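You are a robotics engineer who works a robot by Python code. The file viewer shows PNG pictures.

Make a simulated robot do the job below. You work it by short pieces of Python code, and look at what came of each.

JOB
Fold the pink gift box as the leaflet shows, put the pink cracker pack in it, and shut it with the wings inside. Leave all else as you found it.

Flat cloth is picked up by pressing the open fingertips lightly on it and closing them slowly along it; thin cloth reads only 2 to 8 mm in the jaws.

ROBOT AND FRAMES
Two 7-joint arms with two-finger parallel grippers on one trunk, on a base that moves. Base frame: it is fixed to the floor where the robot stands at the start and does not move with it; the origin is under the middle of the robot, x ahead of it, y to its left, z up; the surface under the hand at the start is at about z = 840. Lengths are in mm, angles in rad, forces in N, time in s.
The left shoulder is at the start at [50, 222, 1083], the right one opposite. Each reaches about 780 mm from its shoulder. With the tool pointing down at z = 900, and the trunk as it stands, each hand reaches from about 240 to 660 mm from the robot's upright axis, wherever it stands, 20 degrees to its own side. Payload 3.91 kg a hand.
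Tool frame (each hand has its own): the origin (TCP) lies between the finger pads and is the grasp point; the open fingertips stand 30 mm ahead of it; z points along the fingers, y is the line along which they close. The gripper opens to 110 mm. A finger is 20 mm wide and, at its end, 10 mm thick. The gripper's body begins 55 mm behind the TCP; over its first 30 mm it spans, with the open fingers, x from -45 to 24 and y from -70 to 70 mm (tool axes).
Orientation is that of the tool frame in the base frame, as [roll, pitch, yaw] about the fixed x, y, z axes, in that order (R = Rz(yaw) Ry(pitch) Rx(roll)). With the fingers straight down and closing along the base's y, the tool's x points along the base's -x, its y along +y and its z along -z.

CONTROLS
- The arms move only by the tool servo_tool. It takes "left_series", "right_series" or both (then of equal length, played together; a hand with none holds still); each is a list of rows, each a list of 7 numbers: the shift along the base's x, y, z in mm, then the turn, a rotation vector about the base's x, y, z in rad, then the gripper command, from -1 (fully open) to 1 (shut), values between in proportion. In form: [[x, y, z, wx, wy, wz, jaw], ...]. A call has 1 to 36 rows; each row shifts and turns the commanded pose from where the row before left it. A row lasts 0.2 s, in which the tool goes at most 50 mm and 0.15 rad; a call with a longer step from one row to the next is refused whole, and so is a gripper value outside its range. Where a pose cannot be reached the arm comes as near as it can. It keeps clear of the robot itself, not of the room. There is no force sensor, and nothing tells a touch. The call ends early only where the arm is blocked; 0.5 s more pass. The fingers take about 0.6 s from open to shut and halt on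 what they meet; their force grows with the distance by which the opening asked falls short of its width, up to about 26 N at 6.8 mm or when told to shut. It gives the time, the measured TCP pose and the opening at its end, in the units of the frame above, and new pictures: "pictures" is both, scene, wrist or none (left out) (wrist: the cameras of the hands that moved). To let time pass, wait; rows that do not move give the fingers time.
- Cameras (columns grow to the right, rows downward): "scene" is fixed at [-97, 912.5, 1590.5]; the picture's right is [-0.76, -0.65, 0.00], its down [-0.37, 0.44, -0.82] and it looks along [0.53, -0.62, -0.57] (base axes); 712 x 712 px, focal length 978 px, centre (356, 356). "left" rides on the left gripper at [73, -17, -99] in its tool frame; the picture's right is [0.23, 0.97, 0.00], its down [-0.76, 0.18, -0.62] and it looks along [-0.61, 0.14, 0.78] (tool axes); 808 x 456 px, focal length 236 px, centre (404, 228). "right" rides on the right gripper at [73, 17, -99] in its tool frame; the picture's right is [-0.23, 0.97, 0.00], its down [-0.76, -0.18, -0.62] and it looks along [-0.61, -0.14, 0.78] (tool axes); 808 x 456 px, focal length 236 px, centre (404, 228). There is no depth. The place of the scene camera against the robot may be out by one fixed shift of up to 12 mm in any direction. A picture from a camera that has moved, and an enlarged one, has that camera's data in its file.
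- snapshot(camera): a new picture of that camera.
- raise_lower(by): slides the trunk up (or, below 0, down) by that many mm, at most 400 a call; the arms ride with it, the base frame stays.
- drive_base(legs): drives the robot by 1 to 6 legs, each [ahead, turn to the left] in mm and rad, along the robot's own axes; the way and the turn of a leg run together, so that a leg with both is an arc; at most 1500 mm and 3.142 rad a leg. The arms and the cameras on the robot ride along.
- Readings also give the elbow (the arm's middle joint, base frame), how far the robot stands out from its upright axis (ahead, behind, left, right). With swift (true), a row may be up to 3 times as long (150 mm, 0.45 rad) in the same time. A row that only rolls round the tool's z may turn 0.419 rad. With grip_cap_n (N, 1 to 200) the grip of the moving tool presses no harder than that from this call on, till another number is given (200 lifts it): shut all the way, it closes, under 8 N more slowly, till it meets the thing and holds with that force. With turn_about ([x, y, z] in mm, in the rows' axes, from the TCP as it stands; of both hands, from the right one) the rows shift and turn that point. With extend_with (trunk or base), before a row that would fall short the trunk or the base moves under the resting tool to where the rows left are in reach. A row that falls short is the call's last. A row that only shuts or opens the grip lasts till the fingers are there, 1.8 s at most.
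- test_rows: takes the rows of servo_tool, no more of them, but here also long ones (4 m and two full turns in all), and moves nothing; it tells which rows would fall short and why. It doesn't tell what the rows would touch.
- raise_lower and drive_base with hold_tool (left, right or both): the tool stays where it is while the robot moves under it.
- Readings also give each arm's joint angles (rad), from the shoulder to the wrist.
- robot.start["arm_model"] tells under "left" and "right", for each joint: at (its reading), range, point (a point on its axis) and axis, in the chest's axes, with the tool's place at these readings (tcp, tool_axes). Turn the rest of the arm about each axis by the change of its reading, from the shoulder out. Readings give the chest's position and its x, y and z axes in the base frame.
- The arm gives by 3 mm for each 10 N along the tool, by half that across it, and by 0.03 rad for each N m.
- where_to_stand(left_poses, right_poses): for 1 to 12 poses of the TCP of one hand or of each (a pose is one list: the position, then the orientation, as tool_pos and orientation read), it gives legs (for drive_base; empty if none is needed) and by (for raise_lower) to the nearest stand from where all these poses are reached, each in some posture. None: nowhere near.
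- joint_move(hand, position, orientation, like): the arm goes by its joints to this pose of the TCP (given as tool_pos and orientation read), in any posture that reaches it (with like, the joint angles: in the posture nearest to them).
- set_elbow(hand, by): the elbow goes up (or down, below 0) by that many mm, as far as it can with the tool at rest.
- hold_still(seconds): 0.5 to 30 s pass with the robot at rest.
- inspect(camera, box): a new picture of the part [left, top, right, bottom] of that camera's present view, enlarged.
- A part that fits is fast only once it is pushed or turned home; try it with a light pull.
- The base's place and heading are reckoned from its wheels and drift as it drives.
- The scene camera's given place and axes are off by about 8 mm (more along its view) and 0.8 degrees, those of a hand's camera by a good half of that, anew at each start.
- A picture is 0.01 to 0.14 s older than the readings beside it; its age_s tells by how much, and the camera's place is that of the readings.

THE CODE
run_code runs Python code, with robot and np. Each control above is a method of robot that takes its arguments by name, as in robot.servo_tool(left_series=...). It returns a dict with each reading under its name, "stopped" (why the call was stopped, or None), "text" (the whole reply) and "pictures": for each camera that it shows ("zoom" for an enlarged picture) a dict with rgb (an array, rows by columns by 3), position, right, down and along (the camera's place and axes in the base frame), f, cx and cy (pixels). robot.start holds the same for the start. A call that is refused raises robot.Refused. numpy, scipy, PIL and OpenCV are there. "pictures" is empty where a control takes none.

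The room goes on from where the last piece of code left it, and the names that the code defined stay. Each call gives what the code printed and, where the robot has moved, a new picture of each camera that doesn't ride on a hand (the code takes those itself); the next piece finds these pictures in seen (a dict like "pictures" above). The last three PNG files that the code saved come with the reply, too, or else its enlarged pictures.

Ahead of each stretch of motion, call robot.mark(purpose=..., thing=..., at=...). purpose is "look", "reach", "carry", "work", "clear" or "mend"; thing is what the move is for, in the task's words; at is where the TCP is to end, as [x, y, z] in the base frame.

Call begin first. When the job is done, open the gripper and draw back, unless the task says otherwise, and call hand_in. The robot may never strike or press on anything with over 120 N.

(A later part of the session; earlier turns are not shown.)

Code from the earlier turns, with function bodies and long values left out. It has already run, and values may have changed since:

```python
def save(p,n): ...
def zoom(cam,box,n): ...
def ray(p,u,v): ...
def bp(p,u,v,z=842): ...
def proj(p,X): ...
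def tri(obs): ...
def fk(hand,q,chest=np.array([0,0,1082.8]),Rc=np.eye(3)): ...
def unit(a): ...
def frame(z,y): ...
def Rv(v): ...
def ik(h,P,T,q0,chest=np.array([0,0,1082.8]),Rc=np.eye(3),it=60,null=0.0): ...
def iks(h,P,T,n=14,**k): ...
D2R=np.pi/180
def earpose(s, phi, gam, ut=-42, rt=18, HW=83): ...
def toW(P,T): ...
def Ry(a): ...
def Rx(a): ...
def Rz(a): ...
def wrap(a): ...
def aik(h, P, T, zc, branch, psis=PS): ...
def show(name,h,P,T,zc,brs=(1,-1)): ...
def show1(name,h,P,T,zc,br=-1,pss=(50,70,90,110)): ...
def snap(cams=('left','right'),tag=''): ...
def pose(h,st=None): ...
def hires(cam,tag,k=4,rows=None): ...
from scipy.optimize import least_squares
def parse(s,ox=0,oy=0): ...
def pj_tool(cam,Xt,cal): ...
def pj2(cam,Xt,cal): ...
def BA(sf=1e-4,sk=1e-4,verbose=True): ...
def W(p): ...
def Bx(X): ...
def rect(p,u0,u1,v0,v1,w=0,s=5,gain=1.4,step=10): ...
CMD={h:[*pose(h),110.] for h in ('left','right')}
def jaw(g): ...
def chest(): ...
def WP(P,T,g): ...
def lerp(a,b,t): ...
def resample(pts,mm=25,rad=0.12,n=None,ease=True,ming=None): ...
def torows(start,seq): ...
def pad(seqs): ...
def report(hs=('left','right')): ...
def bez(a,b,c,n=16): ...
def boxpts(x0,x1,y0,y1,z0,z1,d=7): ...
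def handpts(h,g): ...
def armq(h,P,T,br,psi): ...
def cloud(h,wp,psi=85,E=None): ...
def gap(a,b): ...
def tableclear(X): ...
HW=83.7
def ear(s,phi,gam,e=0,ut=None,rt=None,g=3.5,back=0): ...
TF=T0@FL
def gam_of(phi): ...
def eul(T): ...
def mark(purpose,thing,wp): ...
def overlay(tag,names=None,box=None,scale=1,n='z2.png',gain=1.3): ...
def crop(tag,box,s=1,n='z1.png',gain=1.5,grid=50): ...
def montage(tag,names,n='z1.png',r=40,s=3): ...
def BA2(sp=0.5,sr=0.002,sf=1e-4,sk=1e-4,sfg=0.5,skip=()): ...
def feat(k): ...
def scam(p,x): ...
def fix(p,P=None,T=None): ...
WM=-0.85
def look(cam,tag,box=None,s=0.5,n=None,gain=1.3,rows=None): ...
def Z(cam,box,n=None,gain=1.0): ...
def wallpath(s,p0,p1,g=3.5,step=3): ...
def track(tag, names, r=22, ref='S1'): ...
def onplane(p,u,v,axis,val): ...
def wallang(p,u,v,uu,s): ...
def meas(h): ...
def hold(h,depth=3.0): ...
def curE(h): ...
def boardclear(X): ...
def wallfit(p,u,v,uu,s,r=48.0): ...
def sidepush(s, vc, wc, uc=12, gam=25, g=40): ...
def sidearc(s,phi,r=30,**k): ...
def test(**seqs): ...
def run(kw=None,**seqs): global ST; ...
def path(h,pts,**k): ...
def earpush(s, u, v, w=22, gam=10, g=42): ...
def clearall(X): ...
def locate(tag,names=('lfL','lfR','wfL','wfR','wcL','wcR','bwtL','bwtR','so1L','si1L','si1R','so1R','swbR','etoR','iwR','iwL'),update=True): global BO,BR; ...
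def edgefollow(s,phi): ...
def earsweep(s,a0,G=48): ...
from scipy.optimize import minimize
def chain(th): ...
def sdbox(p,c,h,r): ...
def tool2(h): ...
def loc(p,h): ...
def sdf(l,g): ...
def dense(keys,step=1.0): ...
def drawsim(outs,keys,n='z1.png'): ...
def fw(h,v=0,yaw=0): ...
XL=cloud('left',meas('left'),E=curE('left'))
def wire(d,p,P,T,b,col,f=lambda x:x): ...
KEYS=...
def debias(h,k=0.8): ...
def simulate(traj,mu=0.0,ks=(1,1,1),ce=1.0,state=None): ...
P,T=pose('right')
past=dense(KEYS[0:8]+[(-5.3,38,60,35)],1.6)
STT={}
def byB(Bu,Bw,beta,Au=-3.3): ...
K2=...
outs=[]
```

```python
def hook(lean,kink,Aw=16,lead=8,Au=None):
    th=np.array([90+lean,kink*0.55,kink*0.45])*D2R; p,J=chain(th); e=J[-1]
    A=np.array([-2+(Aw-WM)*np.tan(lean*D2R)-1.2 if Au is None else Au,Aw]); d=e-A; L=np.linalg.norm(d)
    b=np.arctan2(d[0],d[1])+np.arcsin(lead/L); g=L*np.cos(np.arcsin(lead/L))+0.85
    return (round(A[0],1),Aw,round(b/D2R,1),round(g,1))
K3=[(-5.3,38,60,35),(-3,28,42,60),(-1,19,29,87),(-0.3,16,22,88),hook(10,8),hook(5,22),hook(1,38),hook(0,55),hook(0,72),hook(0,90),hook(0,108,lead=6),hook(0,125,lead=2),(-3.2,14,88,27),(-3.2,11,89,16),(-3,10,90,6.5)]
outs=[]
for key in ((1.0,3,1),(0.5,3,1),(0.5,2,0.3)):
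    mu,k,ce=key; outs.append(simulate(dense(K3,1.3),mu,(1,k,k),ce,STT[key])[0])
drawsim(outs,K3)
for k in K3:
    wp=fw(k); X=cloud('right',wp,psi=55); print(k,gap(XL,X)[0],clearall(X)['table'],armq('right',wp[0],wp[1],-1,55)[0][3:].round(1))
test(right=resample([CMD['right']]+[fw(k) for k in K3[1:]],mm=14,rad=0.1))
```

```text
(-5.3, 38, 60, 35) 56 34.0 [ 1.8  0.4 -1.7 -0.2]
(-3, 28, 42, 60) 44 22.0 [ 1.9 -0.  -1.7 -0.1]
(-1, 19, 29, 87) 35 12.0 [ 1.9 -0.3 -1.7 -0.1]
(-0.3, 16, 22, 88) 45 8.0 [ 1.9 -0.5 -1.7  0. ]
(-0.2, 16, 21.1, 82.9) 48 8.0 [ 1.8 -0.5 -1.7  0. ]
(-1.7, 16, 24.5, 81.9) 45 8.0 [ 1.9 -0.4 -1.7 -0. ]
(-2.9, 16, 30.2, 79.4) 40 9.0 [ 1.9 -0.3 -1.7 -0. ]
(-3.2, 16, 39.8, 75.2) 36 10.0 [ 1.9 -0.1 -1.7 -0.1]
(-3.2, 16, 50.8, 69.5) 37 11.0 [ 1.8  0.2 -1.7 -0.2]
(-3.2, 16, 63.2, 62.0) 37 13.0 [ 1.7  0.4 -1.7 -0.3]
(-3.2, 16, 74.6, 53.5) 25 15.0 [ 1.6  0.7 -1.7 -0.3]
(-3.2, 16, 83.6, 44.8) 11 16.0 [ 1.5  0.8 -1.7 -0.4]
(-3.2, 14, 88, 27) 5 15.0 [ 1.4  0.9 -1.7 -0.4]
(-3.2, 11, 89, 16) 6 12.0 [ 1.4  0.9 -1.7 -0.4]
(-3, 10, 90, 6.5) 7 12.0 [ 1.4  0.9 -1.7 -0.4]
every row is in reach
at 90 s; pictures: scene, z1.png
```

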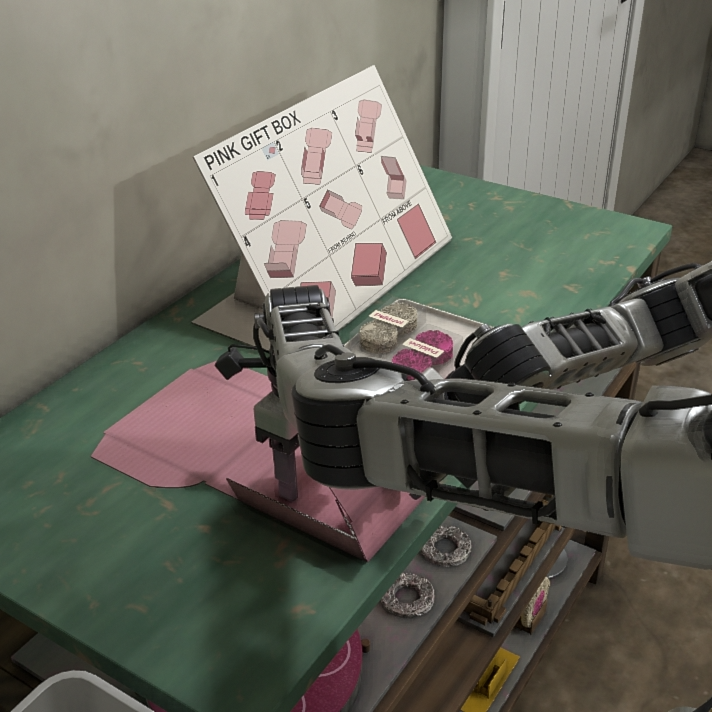

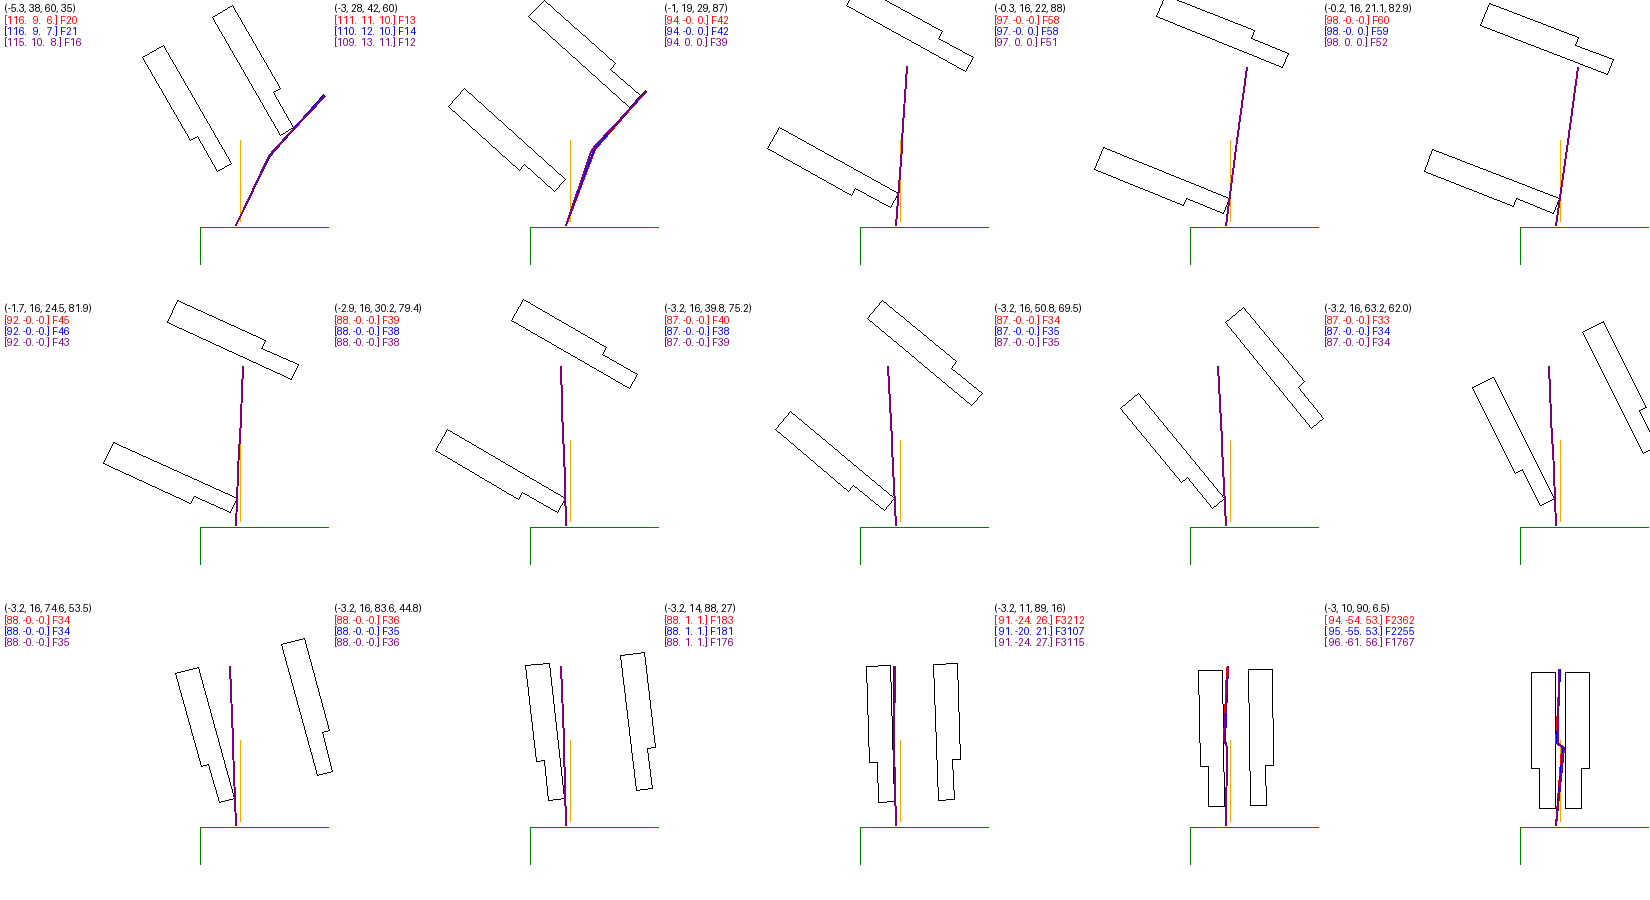

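```python
def byBg(Bu,Bw,beta,g): return (round(Bu-g*np.sin(beta*D2R),1),round(Bw-g*np.cos(beta*D2R),1),beta,g)
def fork(t1,kink,g,d=14):
    p,J=chain(np.array([t1,kink*0.52,kink*0.48])*D2R); b=(t1+kink)*D2R; c=J[2]+d*np.array([-np.cos(b),np.sin(b)])-g/2*np.array([np.sin(b),np.cos(b)])
    return (round(c[0],1),round(c[1],1),t1+kink,g)
K4=[(-5.3,38,60,35),byBg(22,80,60,42),byBg(6,105,60,46),fork(62,2,30,24),fork(60,2,14),fork(60,2,1.2),fork(45,30,1.2),fork(28,60,1.2),fork(14,85,1.2),fork(5,103,1.2),fork(22,65,3),fork(35,40,30),(-56,30,58,70),(-36,16,44,84),(-16,18,38,84),(-3.3,20,37,80),hook(0,55,Aw=19),hook(0,72,Aw=18),hook(0,90),hook(0,108,lead=6)]
outs=[];STT2={}
for key in ((1.0,3,1),(0.5,3,1),(0.5,2,0.3)):
    mu,k,ce=key; o,STT2[key]=simulate(dense(K4,1.6),mu,(1,k,k),ce,STT[key]); outs.append(o)
drawsim(outs,K4)
for k in K4:
    wp=fw(k,v=-8); X=cloud('right',wp,psi=55); print(k,gap(XL,X)[0],clearall(X)['table'],armq('right',wp[0],wp[1],-1,55)[0][3:].round(1))
```

```text
(-5.3, 38, 60, 35) 58 34.0 [ 1.8  0.4 -1.7 -0.2]
(-14.4, 59.0, 60, 42) 53 56.0 [ 1.9  0.4 -1.8 -0.2]
(-33.8, 82.0, 60, 46) 58 80.0 [ 2.   0.5 -1.9 -0.2]
(-50.9, 61.2, 64, 30) 76 67.0 [ 2.   0.5 -1.9 -0.1]
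(-41.3, 54.3, 62, 14) 82 57.0 [ 2.   0.4 -1.8 -0.1]
(-35.6, 57.3, 62, 1.2) 82 57.0 [ 2.   0.4 -1.8 -0.1]
(-42.8, 50.9, 75, 1.2) 68 55.0 [ 1.9  0.7 -1.8 -0.2]
(-48.3, 39.9, 88, 1.2) 47 43.0 [ 1.7  0.9 -1.8 -0.2]
(-49.9, 28.8, 99, 1.2) 21 31.0 [ 1.5  1.1 -1.8 -0.3]
(-49.0, 20.9, 108, 1.2) 2 23.0 [ 1.4  1.2 -1.8 -0.4]
(-51.8, 35.1, 87, 3) 51 39.0 [ 1.7  0.9 -1.8 -0.2]
(-62.5, 40.5, 75, 30) 75 50.0 [ 1.9  0.7 -1.8 -0.1]
(-56, 30, 58, 70) 76 43.0 [ 2.   0.3 -1.8 -0.1]
(-36, 16, 44, 84) 55 19.0 [ 2.   0.  -1.7 -0.1]
(-16, 18, 38, 84) 41 12.0 [ 1.9 -0.1 -1.7 -0.1]
(-3.3, 20, 37, 80) 32 14.0 [ 1.9 -0.1 -1.7 -0.1]
(-3.2, 19, 41.3, 72.7) 37 13.0 [ 1.9 -0.  -1.7 -0.1]
(-3.2, 18, 52.1, 68.0) 37 13.0 [ 1.8  0.2 -1.7 -0.2]
(-3.2, 16, 63.2, 62.0) 37 13.0 [ 1.7  0.4 -1.7 -0.3]
(-3.2, 16, 74.6, 53.5) 25 15.0 [ 1.6  0.7 -1.7 -0.3]
at 90 s; pictures: z1.png
```

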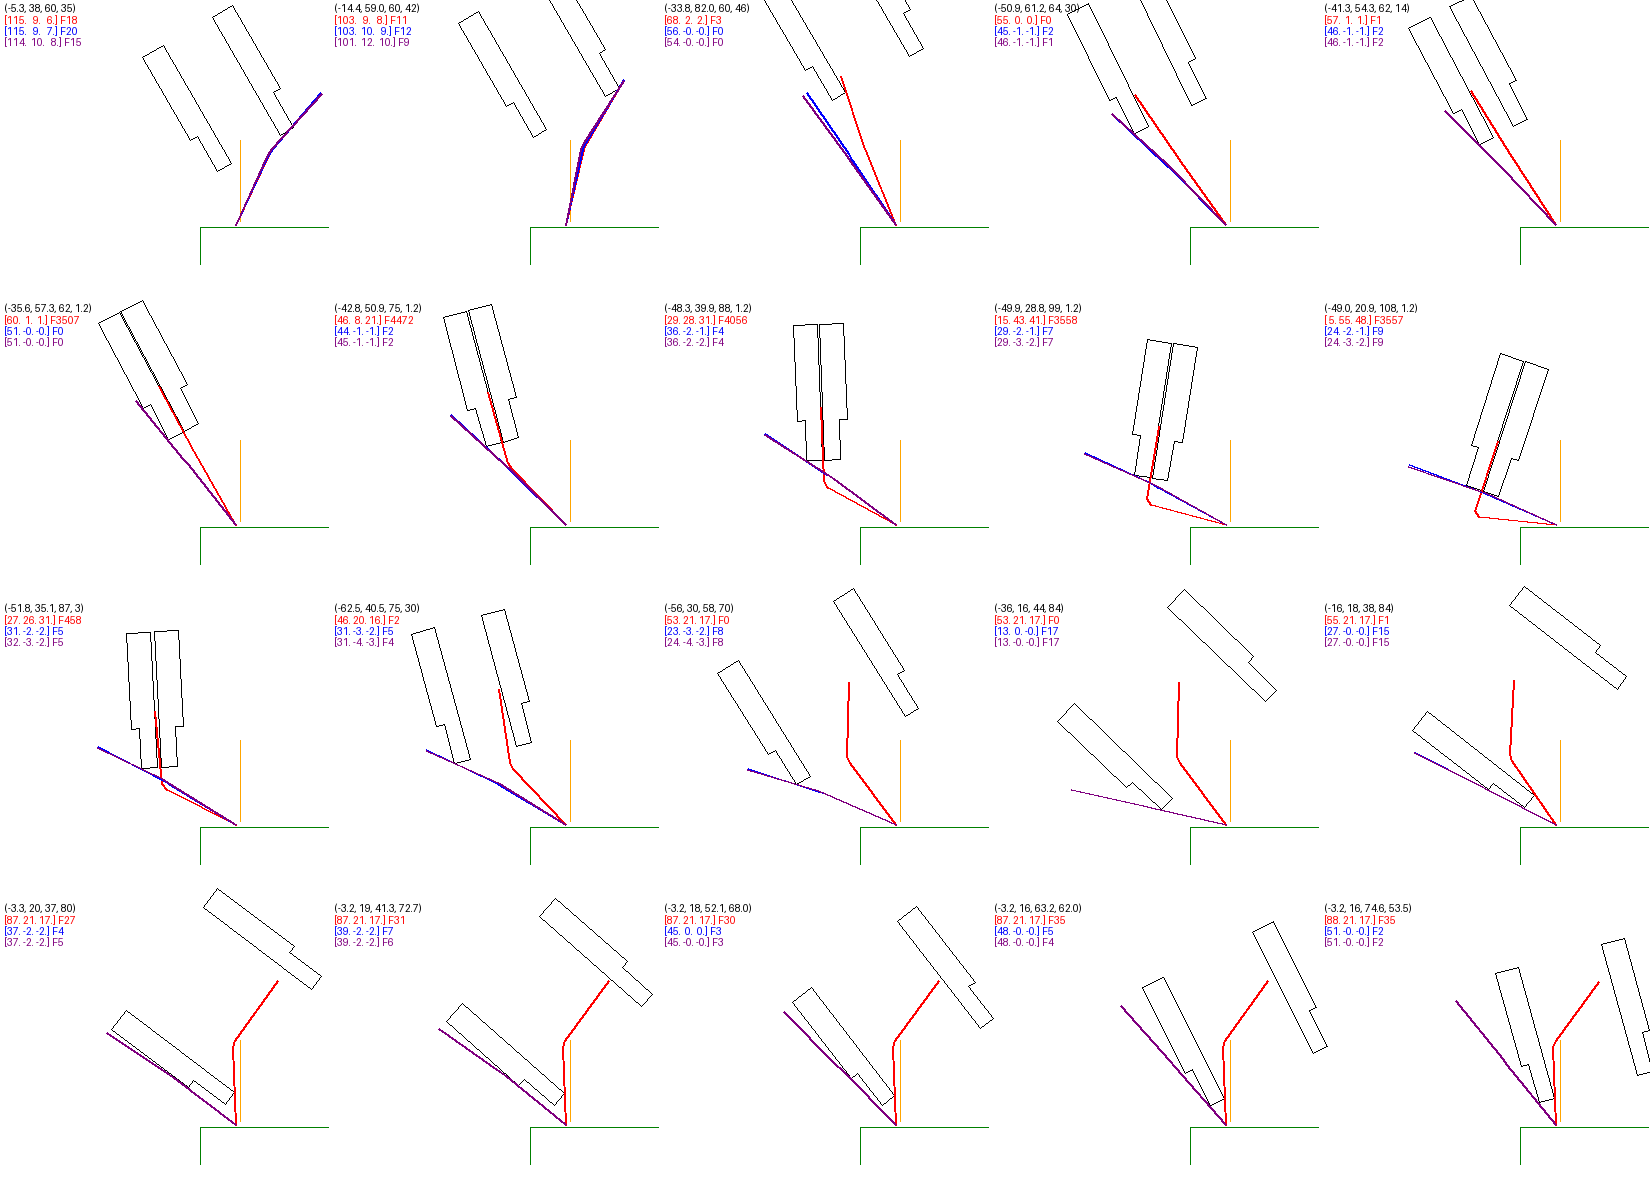

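```python
ks=[(-28,52,59,30),(-58,64,58,30),(-88,74,57,30)]
sR=resample([CMD['right']]+[fw(k,v=v) for k,v in zip(ks,(-5,-11,-16))],mm=14,rad=0.08); test(right=sR)
mark('mend','pink gift box (inner wall)',sR[-1]); run(right=sR)
zr=Z('right',(200,0,604,330),gain=1.3); zs=Z('scene',(320,440,500,620)); zl=Z('left',(100,0,750,340))
```

```text
every row is in reach
['t: 91.7'] stopped: None chest [-42.7, 212.1, 1209.9] [0.995, 0.0998, 0.0005]
left tcp [126.8  14.3  30.2] tip [126.7  14.2   0.2] err [1.1 0.1 2.7] [-0.002  0.004  0.   ] open 59.4 q [ 1.34  0.12 -1.7   0.9   1.49 -1.31 -2.3 ]
right tcp [-93.4 -15.6 105.3] tip [-77.  -15.5  80.2] err [-1.7  0.4 -2. ] [ 0.003 -0.005  0.003] open 30.1 q [ 0.8   0.18 -1.4   2.17  0.28 -2.   -0.07]
at 92 s; pictures: scene, v_right.png, v_scene.png, v_left.png
```

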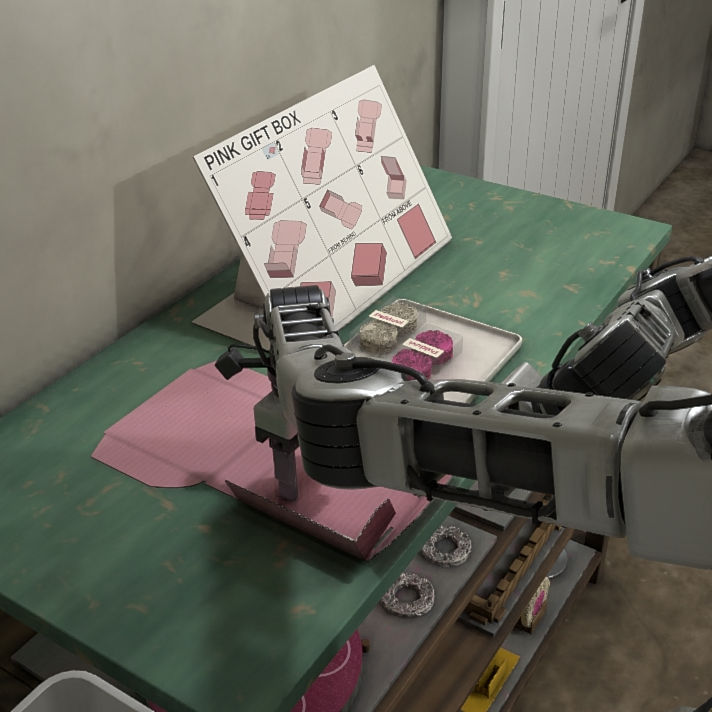

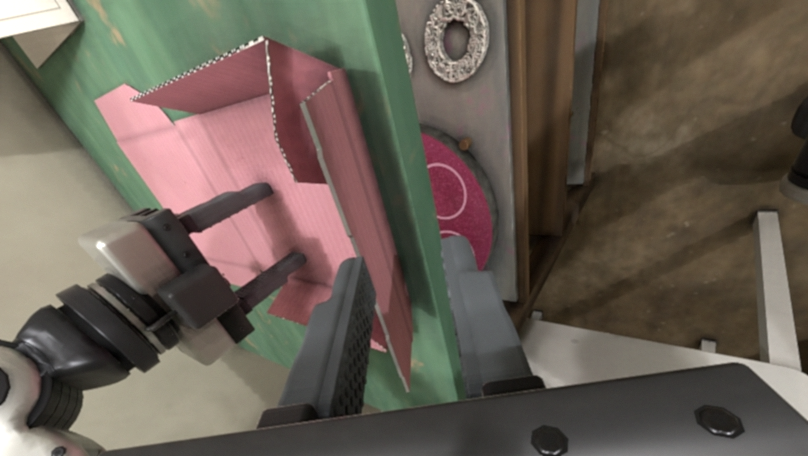

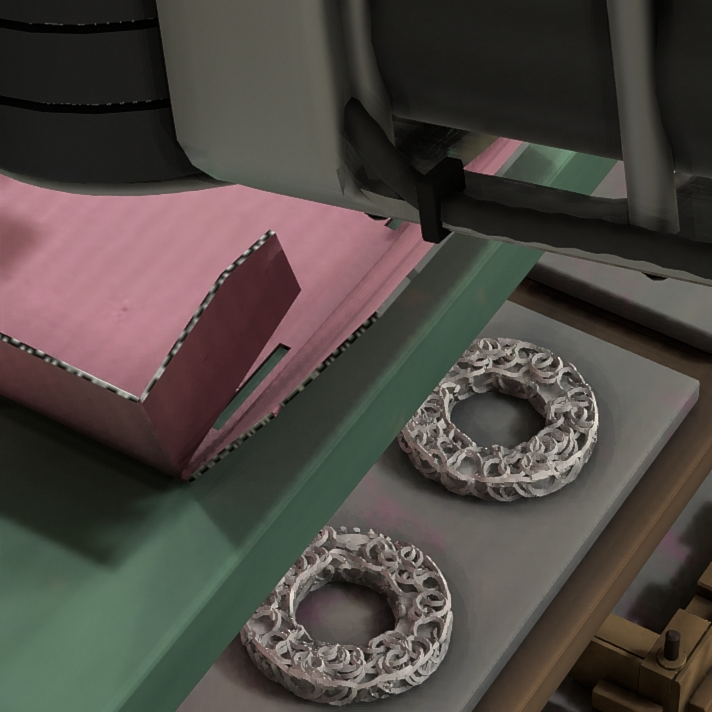

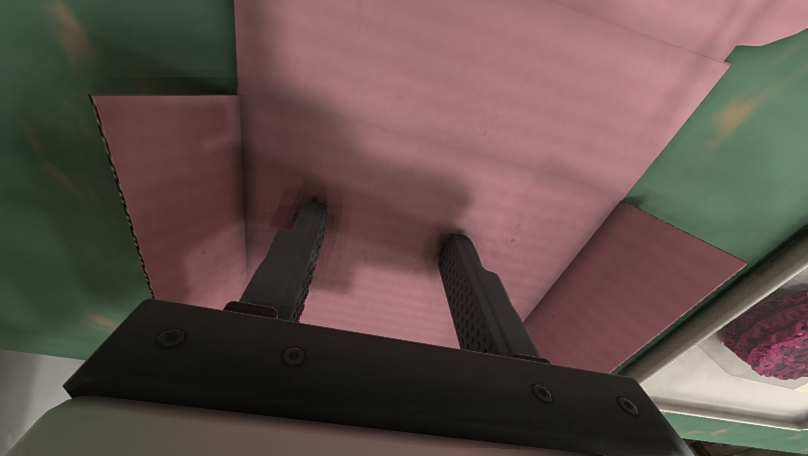

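```python
def chainfit(obs,x0=(55,5)):
    # obs: (pic,u,v,joint index 1..3, lateral v)
    def f(x):
        p,J=chain(np.array([x[0],x[1]*.52,x[1]*.48])*D2R)
        return np.concatenate([(proj(pc,W([J[j][0],lv,J[j][1]]))-[u,v])*np.linalg.norm(W([J[j][0],lv,J[j][1]])-pc['position'])/pc['f'] for pc,u,v,j,lv in obs])
    s=least_squares(f,x0); print('front, kink',s.x.round(1),'res mm',s.fun.round(1),'edge',chain(np.array([s.x[0],s.x[1]*.52,s.x[1]*.48])*D2R)[1][-1].round(1)); return s.x
chainfit([(zr,302,103,3,-78.4),(zr,409,391,3,78.4),(zr,332,71,1,-84.2),(zs,378,315,3,78.4),(zs,275,415,1,84.2)])
print(wallfit(zs,142,401,0,1),wallfit(zl,91,96,170.2,1),wallfit(zl,747,264,170.2,-1),wallfit(zr,264,38,0,-1))
def earpt(s,phi,e,x,r):
    phi*=D2R;e*=D2R; rr=np.array([0,s*np.cos(phi),np.sin(phi)]); n=np.array([0,-s*np.sin(phi),np.cos(phi)])
    return np.array([0,s*HW,WM])+r*rr+x*(-np.cos(e)*np.array([1,0,0])+np.sin(e)*n)
def earfit(s,obs):
    r=least_squares(lambda x:np.concatenate([proj(p,W(earpt(s,x[0],x[1],a,b)))-[u,v] for p,u,v,a,b in obs]),[70,90]); print('wall, ear',r.x.round(1),r.fun.round(1))
earfit(1,[(zs,142,401,0,48),(zs,272,232,59.4,36.6),(zs,301,290,59.4,2.2)]); earfit(-1,[(zr,264,38,0,48),(zr,294,180,59.4,36.6)])
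```

```text
front, kink [56.2  3.9] res mm [ 0.6  0.4 -0.3  1.4  0.1  1.2  0.  -0.2  0.4  0.1] edge [-54.5  83.5]
(67.7, 0.9) (67.3, 0.3) (61.9, 2.1) (66.4, 2.8)
wall, ear [67.4 88.3] [ 0.3  1.3  0.4  2.1 -2.9  3.1]
wall, ear [66.1 95.6] [ 2.7 -0.9 -0.1  1.2]
at 92 s; pictures: none, as the robot has not moved
```

```python
def forkwp(t1,kink,g,d=14,v=-16,gam=0):
    p,J=chain(np.array([t1,kink*0.52,kink*0.48])*D2R); b=(t1+kink)*D2R; gam*=D2R
    dr=np.array([-np.cos(b),0,np.sin(b)]); yb=np.array([np.sin(b),0,np.cos(b)]); z=-np.cos(gam)*dr+np.sin(gam)*np.array([0,1,0])
    tip=np.array([J[2][0],v,J[2][1]])+(d+10*abs(np.sin(gam)))*dr
    return WP(tip-30*z,frame(z,-yb),g)
def panel(p0,a,b,n=5): 
    return np.array([p0+a*i+b*j for i in np.linspace(0,1,int(np.linalg.norm(a)/n)+2) for j in np.linspace(0,1,int(np.linalg.norm(b)/n)+2)])
def wallcloud(ph=(67,66)):
    out=[]
    for s,p in zip((1,-1),ph):
        o=earpt(s,p,90,0,0); out+=[panel(o,np.array([170,0,0]),earpt(s,p,90,0,48)-o),panel(o,earpt(s,p,90,59,0)-o,earpt(s,p,90,0,46)-o)]
    return W(np.vstack(out))
XW=wallcloud(); XL=cloud('left',meas('left'),E=curE('left'))
for b in (104,115,125,135):
    for gam in (0,20,35,50):
      for t1 in (4,):
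        wp=forkwp(t1,b-t1,1.2,gam=gam,v=-5); X=cloud('right',wp,psi=60); q=armq('right',wp[0],wp[1],-1,60)[0]
        print(b,gam,'left',gap(XL,X)[0],'walls',gap(XW,X)[0],clearall(X)['table'],clearall(X)['tray'],None if q is None else q[3:].round(1))
```

```text
104 0 left 7 walls 35 23.0 132.0 [ 1.4  1.2 -1.8 -0.3]
104 20 left 42 walls 21 23.0 95.0 [ 1.6  1.3 -1.5 -0.4]
104 35 left 55 walls 15 23.0 79.0 [ 1.7  1.4 -1.3 -0.5]
104 50 left 68 walls 5 23.0 68.0 [ 1.7  1.6 -1.  -0.8]
115 0 left 2 walls 28 20.0 118.0 [ 1.2  1.4 -1.8 -0.5]
115 20 left 19 walls 13 20.0 80.0 [ 1.4  1.5 -1.6 -0.5]
115 35 left 42 walls 8 20.0 65.0 [ 1.5  1.6 -1.4 -0.6]
115 50 left 62 walls 3 20.0 60.0 [ 1.5  1.8 -1.2 -0.7]
125 0 left 0 walls 22 17.0 107.0 [ 0.9  1.5 -1.9 -0.6]
125 20 left 9 walls 8 17.0 68.0 [ 1.2  1.6 -1.6 -0.6]
125 35 left 30 walls 2 17.0 51.0 [ 1.3  1.8 -1.5 -0.6]
125 50 left 53 walls 0 17.0 44.0 [ 1.4  1.9 -1.3 -0.7]
135 0 left 1 walls 17 14.0 97.0 [ 0.5  1.5 -2.  -0.8]
135 20 left 1 walls 5 14.0 56.0 [ 0.9  1.7 -1.8 -0.7]
135 35 left 16 walls 1 14.0 36.0 [ 1.1  1.9 -1.6 -0.7]
135 50 left 44 walls 1 8.0 28.0 [ 1.2  2.  -1.4 -0.7]
at 92 s; pictures: none, as the robot has not moved
```

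```python
for v in (-10,0,10,20):
    print(v,[(gam,gap(XL,X)[0],gap(XW,X)[0]) for gam in (18,23,28) for X in [cloud('right',forkwp(4,118,1.2,gam=gam,v=v),psi=60)]])
debias('right')
GV,GG=0,24
sR=path('right',[forkwp(56,4,26,d=40,v=-12,gam=10),forkwp(56,4,18,d=12,v=GV,gam=GG)],mm=14,rad=0.08)
fold=[forkwp(t,k,0.6,d=12,v=GV,gam=GG) for t,k in zip(np.linspace(56,4,14),np.linspace(4,118,14))]
test(right=sR+[fold[0]]+resample(fold,mm=10,rad=0.09))
mark('reach','pink gift box (inner wall)',sR[-1]); run(right=sR)
zr=Z('right',(280,60,540,300),gain=1.3)
```

```text
-10 [(18, 10, 6), (23, 17, 1), (28, 26, 1)]
0 [(18, 4, 13), (23, 12, 10), (28, 19, 5)]
10 [(18, 2, 16), (23, 5, 10), (28, 14, 7)]
20 [(18, 1, 19), (23, 5, 16), (28, 6, 9)]
every row is in reach
['t: 93.5'] stopped: None chest [-42.7, 212.1, 1209.8] [0.995, 0.0998, 0.0005]
left tcp [126.8  14.3  30.2] tip [126.7  14.2   0.2] err [1.1 0.1 2.7] [-0.002  0.004  0.   ] open 59.4 q [ 1.34  0.12 -1.7   0.9   1.49 -1.31 -2.3 ]
right tcp [-54.  -12.3  82.6] tip [-40.2  -0.2  58.9] err [-0.7 -0.1  1.6] [-0.002 -0.002 -0.003] open 18.2 q [ 0.7   0.45 -1.24  2.15  0.43 -1.36 -0.27]
at 94 s; pictures: scene, v_right.png
```

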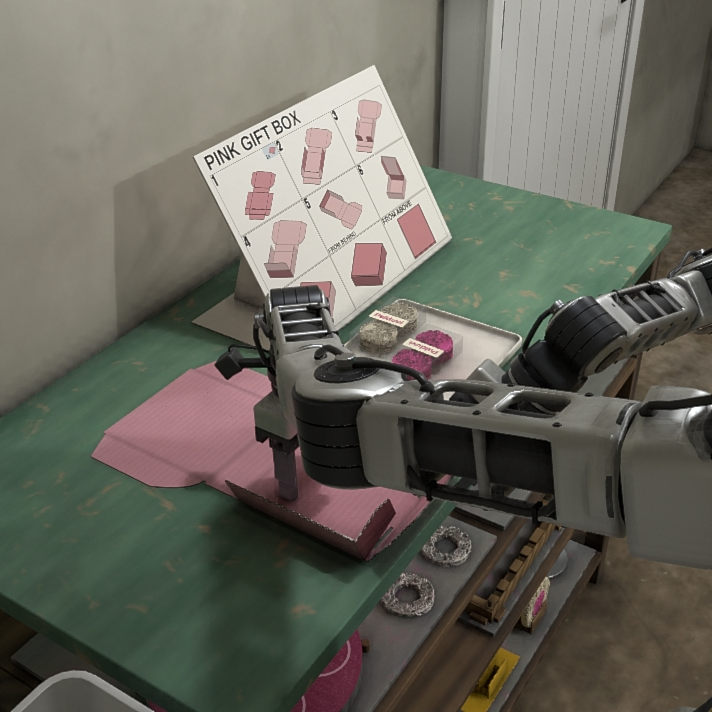

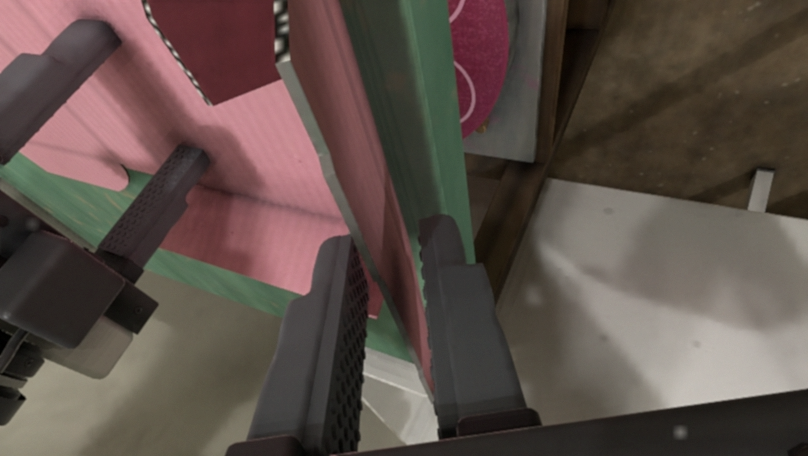

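```python
sR=[fold[0],fold[0]]+resample(fold,mm=9,rad=0.08); sR+=[sR[-1]]*2
mark('work','pink gift box (inner wall)',sR[-1]); run(right=sR)
zr=Z('right',(200,0,604,330),gain=1.3); zs=Z('scene',(320,440,500,620))
```

```text
['t: 97.7'] stopped: None chest [-42.8, 212.2, 1210.2] [0.995, 0.0997, 0.0006]
left tcp [126.5  14.2  30.2] tip [126.3  14.2   0.2] err [0.8 0.1 2.7] [-0.002  0.004  0.   ] open 59.4 q [ 1.34  0.12 -1.7   0.9   1.49 -1.31 -2.3 ]
right tcp [-29.3 -12.1  45.7] tip [-43.8   0.1  22.4] err [0.  0.1 2. ] [ 0.    -0.002  0.001] open 1.2 q [ 0.85  0.18 -1.01  1.26  1.47 -1.67 -0.57]
at 98 s; pictures: scene, v_right.png, v_scene.png
```

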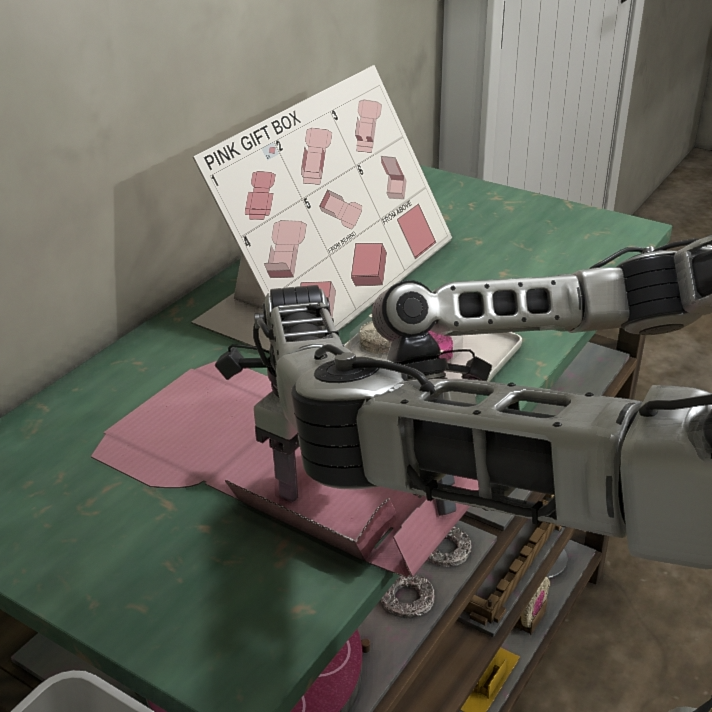

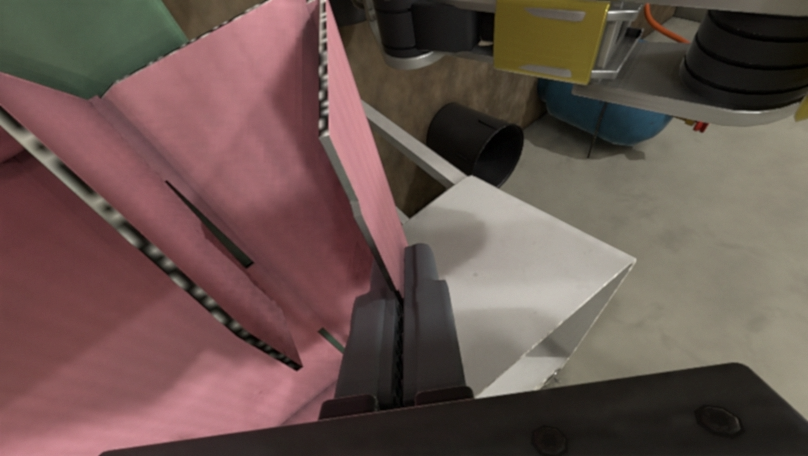

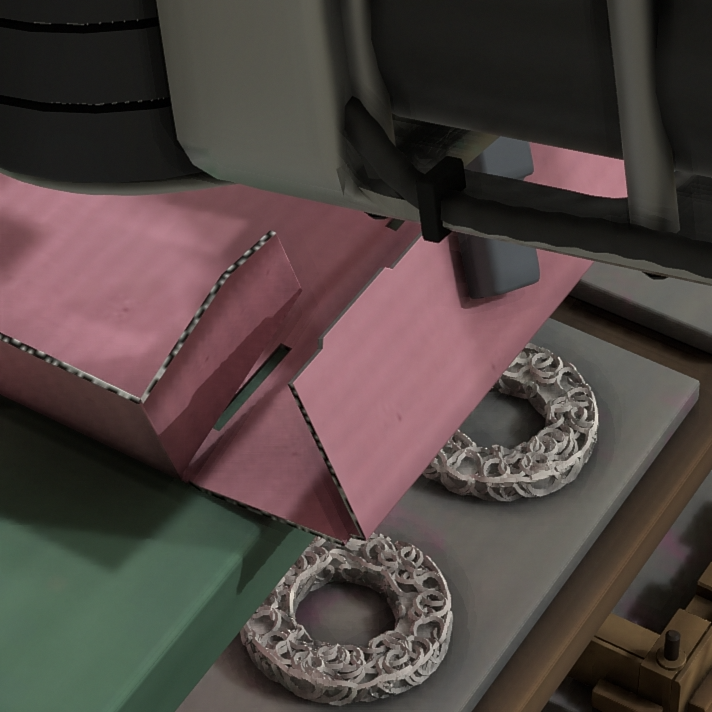

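```python
pts=[forkwp(14,98,0.6,d=12,v=0,gam=24),forkwp(24,76,6,d=13,v=0,gam=20),forkwp(34,54,24,d=18,v=0,gam=14),forkwp(36,46,32,d=42,v=0,gam=8),forkwp(38,40,34,d=68,v=0,gam=4),fw(byBg(-62,101,62,38)),fw(byBg(-78,88,50,42))]
sR=path('right',pts,mm=17,rad=0.11); test(right=sR)
mark('clear','pink gift box (inner wall)',sR[-1]); run(right=sR)
zr=Z('right',(200,0,604,330),gain=1.3); zs=Z('scene',(320,440,500,620))
```

```text
every row is in reach
['t: 101.4'] stopped: None chest [-43.1, 211.3, 1209.9] [0.995, 0.0998, 0.0006]
left tcp [126.5  14.2  30.2] tip [126.3  14.2   0.2] err [0.8 0.1 2.7] [-0.002  0.004  0.   ] open 59.4 q [ 1.34  0.12 -1.7   0.9   1.49 -1.3  -2.3 ]
right tcp [-115.    -0.5   97.7] tip [-95.5  -0.5  74.9] err [-1.6 -0.5  0.2] [-0.002 -0.007 -0.001] open 41.9 q [ 1.23  0.05 -1.86  2.17  0.52 -1.9   0.49]
at 101 s; pictures: scene, v_right.png, v_scene.png
```

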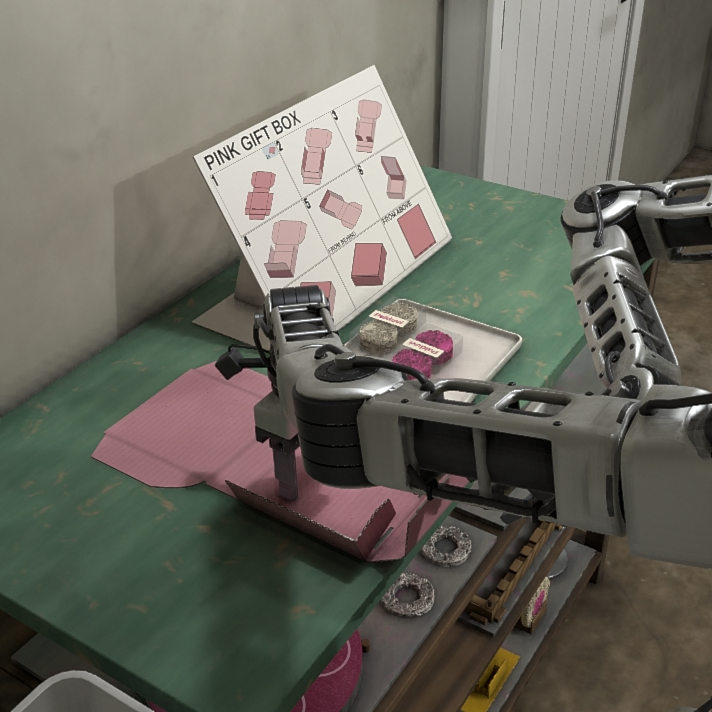

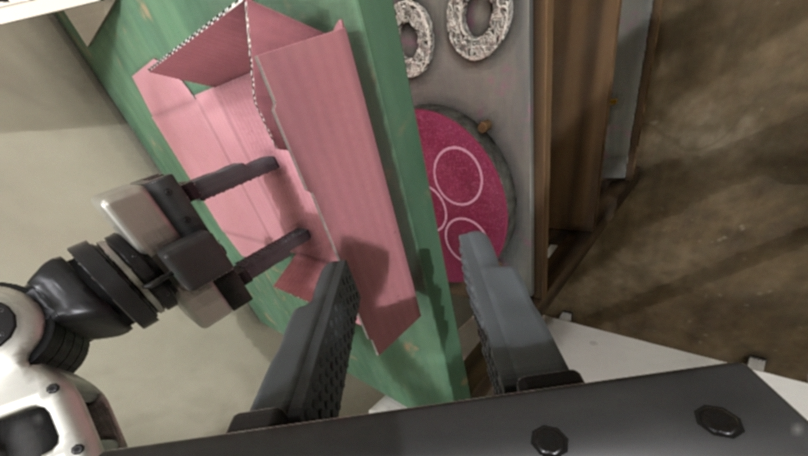

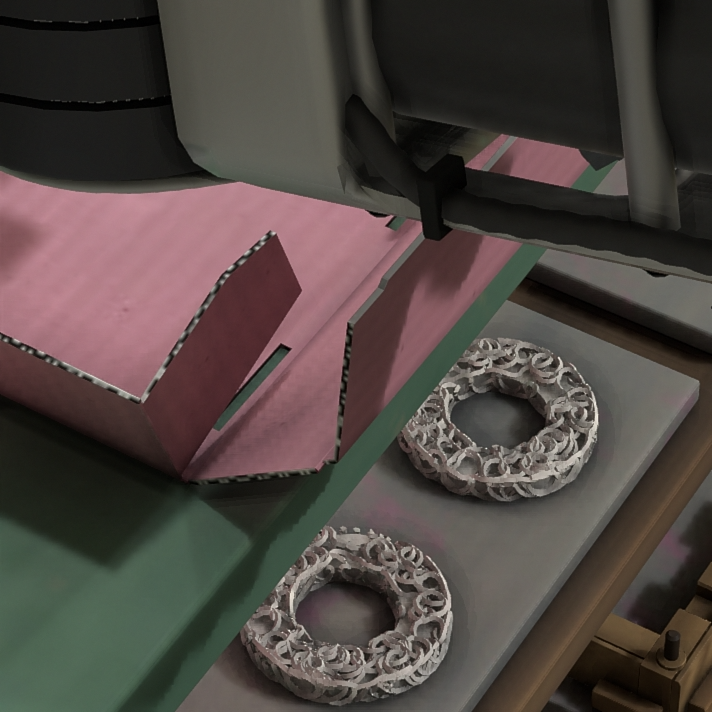

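```python
x=chainfit([(zr,256,56,3,-78.4),(zr,379,355,3,78.4),(zr,419,317,2,81),(zr,340,19,1,-84.2),(zs,351,322,3,78.4),(zs,321,469,1,84.2)],(33,50))
def tipL(u,v,w,g): return WP([u,v,w+30],TF,g)
def press_pt(phi): p=earpt(1,phi,90,40,46.2); return tipL(0.5,-0.3,p[2]-0.3,min(110,2*(p[1]-8)))
go=[tipL(124,14.5,25,60)]+bez(tipL(124,14.5,25,60),W([112,12,118]),tipL(25,2,78,110))+[tipL(5,0,70,110),tipL(0.5,-0.3,60,110)]
pr=[press_pt(p) for p in (70,74,78,82,86,90,91.5)]
sL=path('left',go,mm=20)+pr+[pr[-1]]
XR=cloud('right',meas('right'),E=curE('right')); print([gap(XR,cloud('left',p))[0] for p in sL]); print([(Bx(p[0])[2].round(1)-30,round(p[2])) for p in pr]); test(left=sL)
mark('mend','pink gift box (side walls)',sL[-1]); run(left=sL)
zr=Z('right',(200,0,604,330),gain=1.3); zl=Z('left',(150,40,700,330))
```

```text
front, kink [33.8 52.6] res mm [ 0.4  3.3 -0.7  2.2 -0.2  0.9  2.1  4.3  0.5  0.5 -0.1  1.1] edge [-47.4  76.4]
[127, 136, 144, 149, 142, 129, 115, 100, 81, 65, 59, 56, 55, 54, 52, 51, 49, 48, 48]
[(55.900000000000006, 108), (54.3, 100), (52.400000000000006, 92), (50.2, 85), (47.7, 78), (45.099999999999994, 71), (44.0, 69)]
every row is in reach
['t: 106.3'] stopped: None chest [-43.6, 211.2, 1209.8] [0.995, 0.0997, 0.0011]
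left tcp [ 2.   0.3 80.9] tip [ 2.1  0.2 50.9] err [1.5 0.6 6.9] [-0.006 -0.002  0.005] open 71.8 q [ 1.43  0.35 -1.72  1.65  1.42 -1.38 -1.78]
right tcp [-114.7   -0.7   97.3] tip [-95.3  -0.8  74.5] err [-1.3 -0.7 -0.2] [-0.002 -0.007 -0.001] open 41.9 q [ 1.24  0.05 -1.86  2.17  0.52 -1.89  0.5 ]
at 106 s; pictures: scene, v_right.png, v_left.png
```

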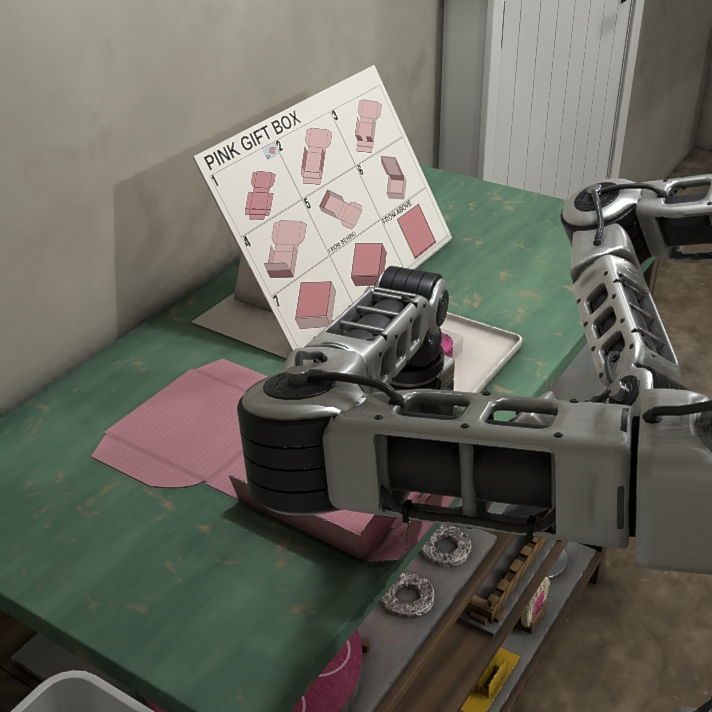

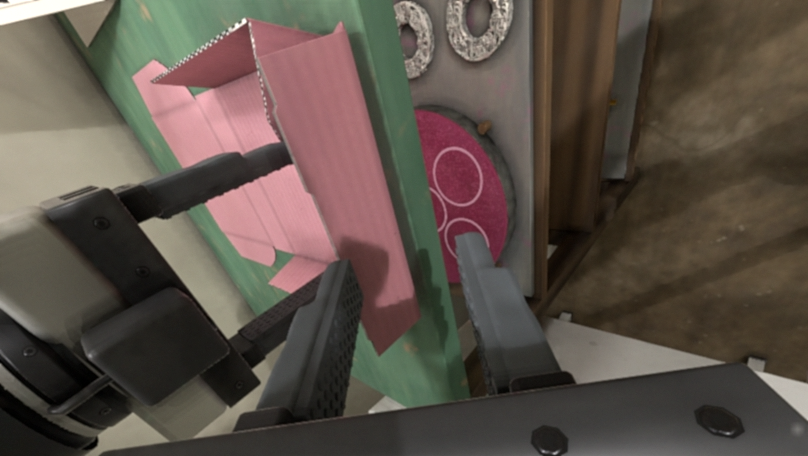

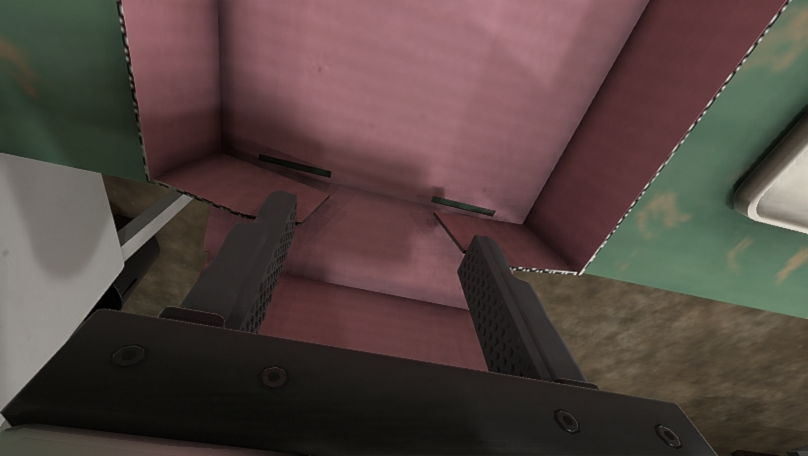

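```python
print(wallfit(zl,150,179,0,1),wallfit(zl,582,274,0,-1))
earfit(1,[(zl,150,179,0,48),(zl,299,223,59.4,36.6),(zl,331,194,59.4,2.2)]); earfit(-1,[(zl,582,274,0,48),(zl,434,213,59.4,2.2)])
print([onplane(zl,u,v,2,0) for u,v in ((259,155),(331,171),(433,197),(495,210))])
zl2=Z('left',(260,130,440,230),gain=1.8); zl3=Z('left',(400,140,580,240),n='z3.png',gain=1.8); zs=Z('scene',(320,480,440,580),gain=1.3)
```

```text
(76.2, 3.9) (70.9, 1.5)
wall, ear [76.  88.7] [-1.7  3.5  1.3 -0.7 -2.9  0.4]
wall, ear [72.7 92.8] [-2.1  1.6  1.9  0.8]
[array([ 4. , 64.2,  0. ]), array([ 4.7, 27.7,  0. ]), array([  3.9, -28.6,  -0. ]), array([  4.9, -64.9,   0. ])]
at 106 s; pictures: v_left.png, z3.png, v_scene.png
```

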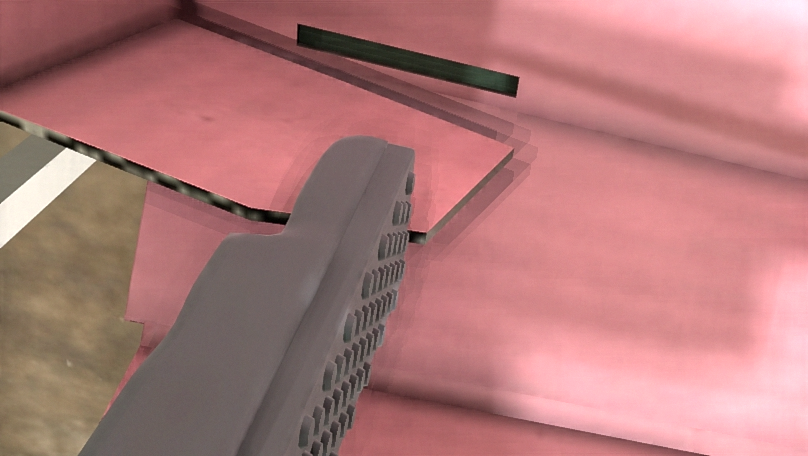

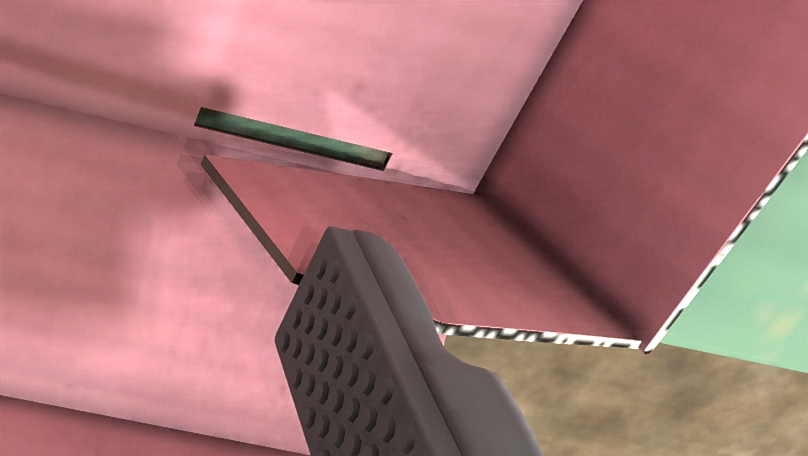

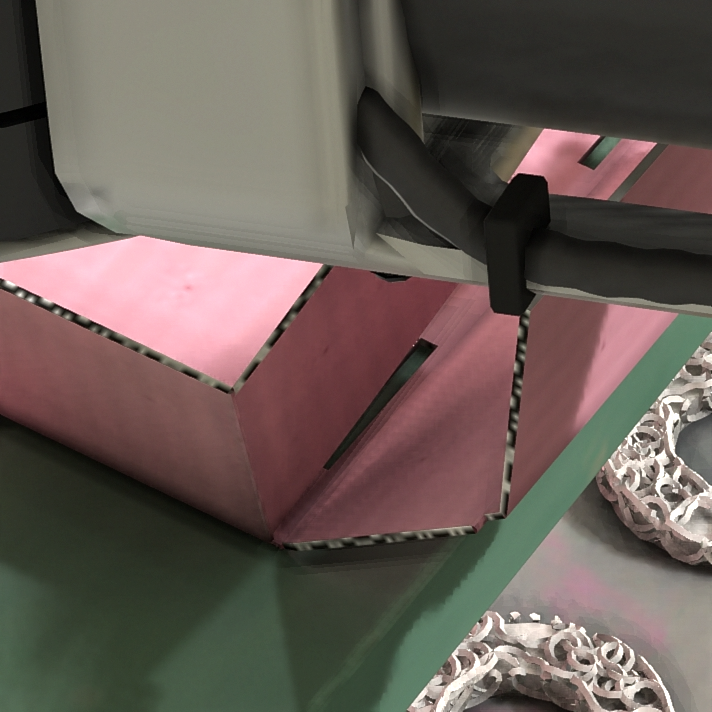

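```python
sL=[tipL(0.5,-0.3,45,61),tipL(0.5,-0.3,43.5,55),tipL(0.5,-0.3,41,49),tipL(0.5,-0.3,39.5,45),tipL(0.5,-0.3,39.5,45)]
run(left=sL)
zl=Z('left',(150,40,700,330))
```

```text
['t: 107.4'] stopped: None chest [-43.2, 211.4, 1209.9] [0.995, 0.0998, 0.0006]
left tcp [ 2.1  0.4 71.8] tip [ 2.   0.7 41.8] err [1.6 0.7 2.3] [0.008 0.002 0.005] open 43.1 q [ 1.42  0.34 -1.73  1.64  1.41 -1.38 -1.78]
right tcp [-114.2    0.    98.4] tip [-94.8  -0.   75.6] err [-0.8  0.   0.9] [-0.002 -0.007 -0.001] open 41.9 q [ 1.24  0.05 -1.86  2.17  0.52 -1.89  0.5 ]
at 107 s; pictures: scene, v_left.png
```

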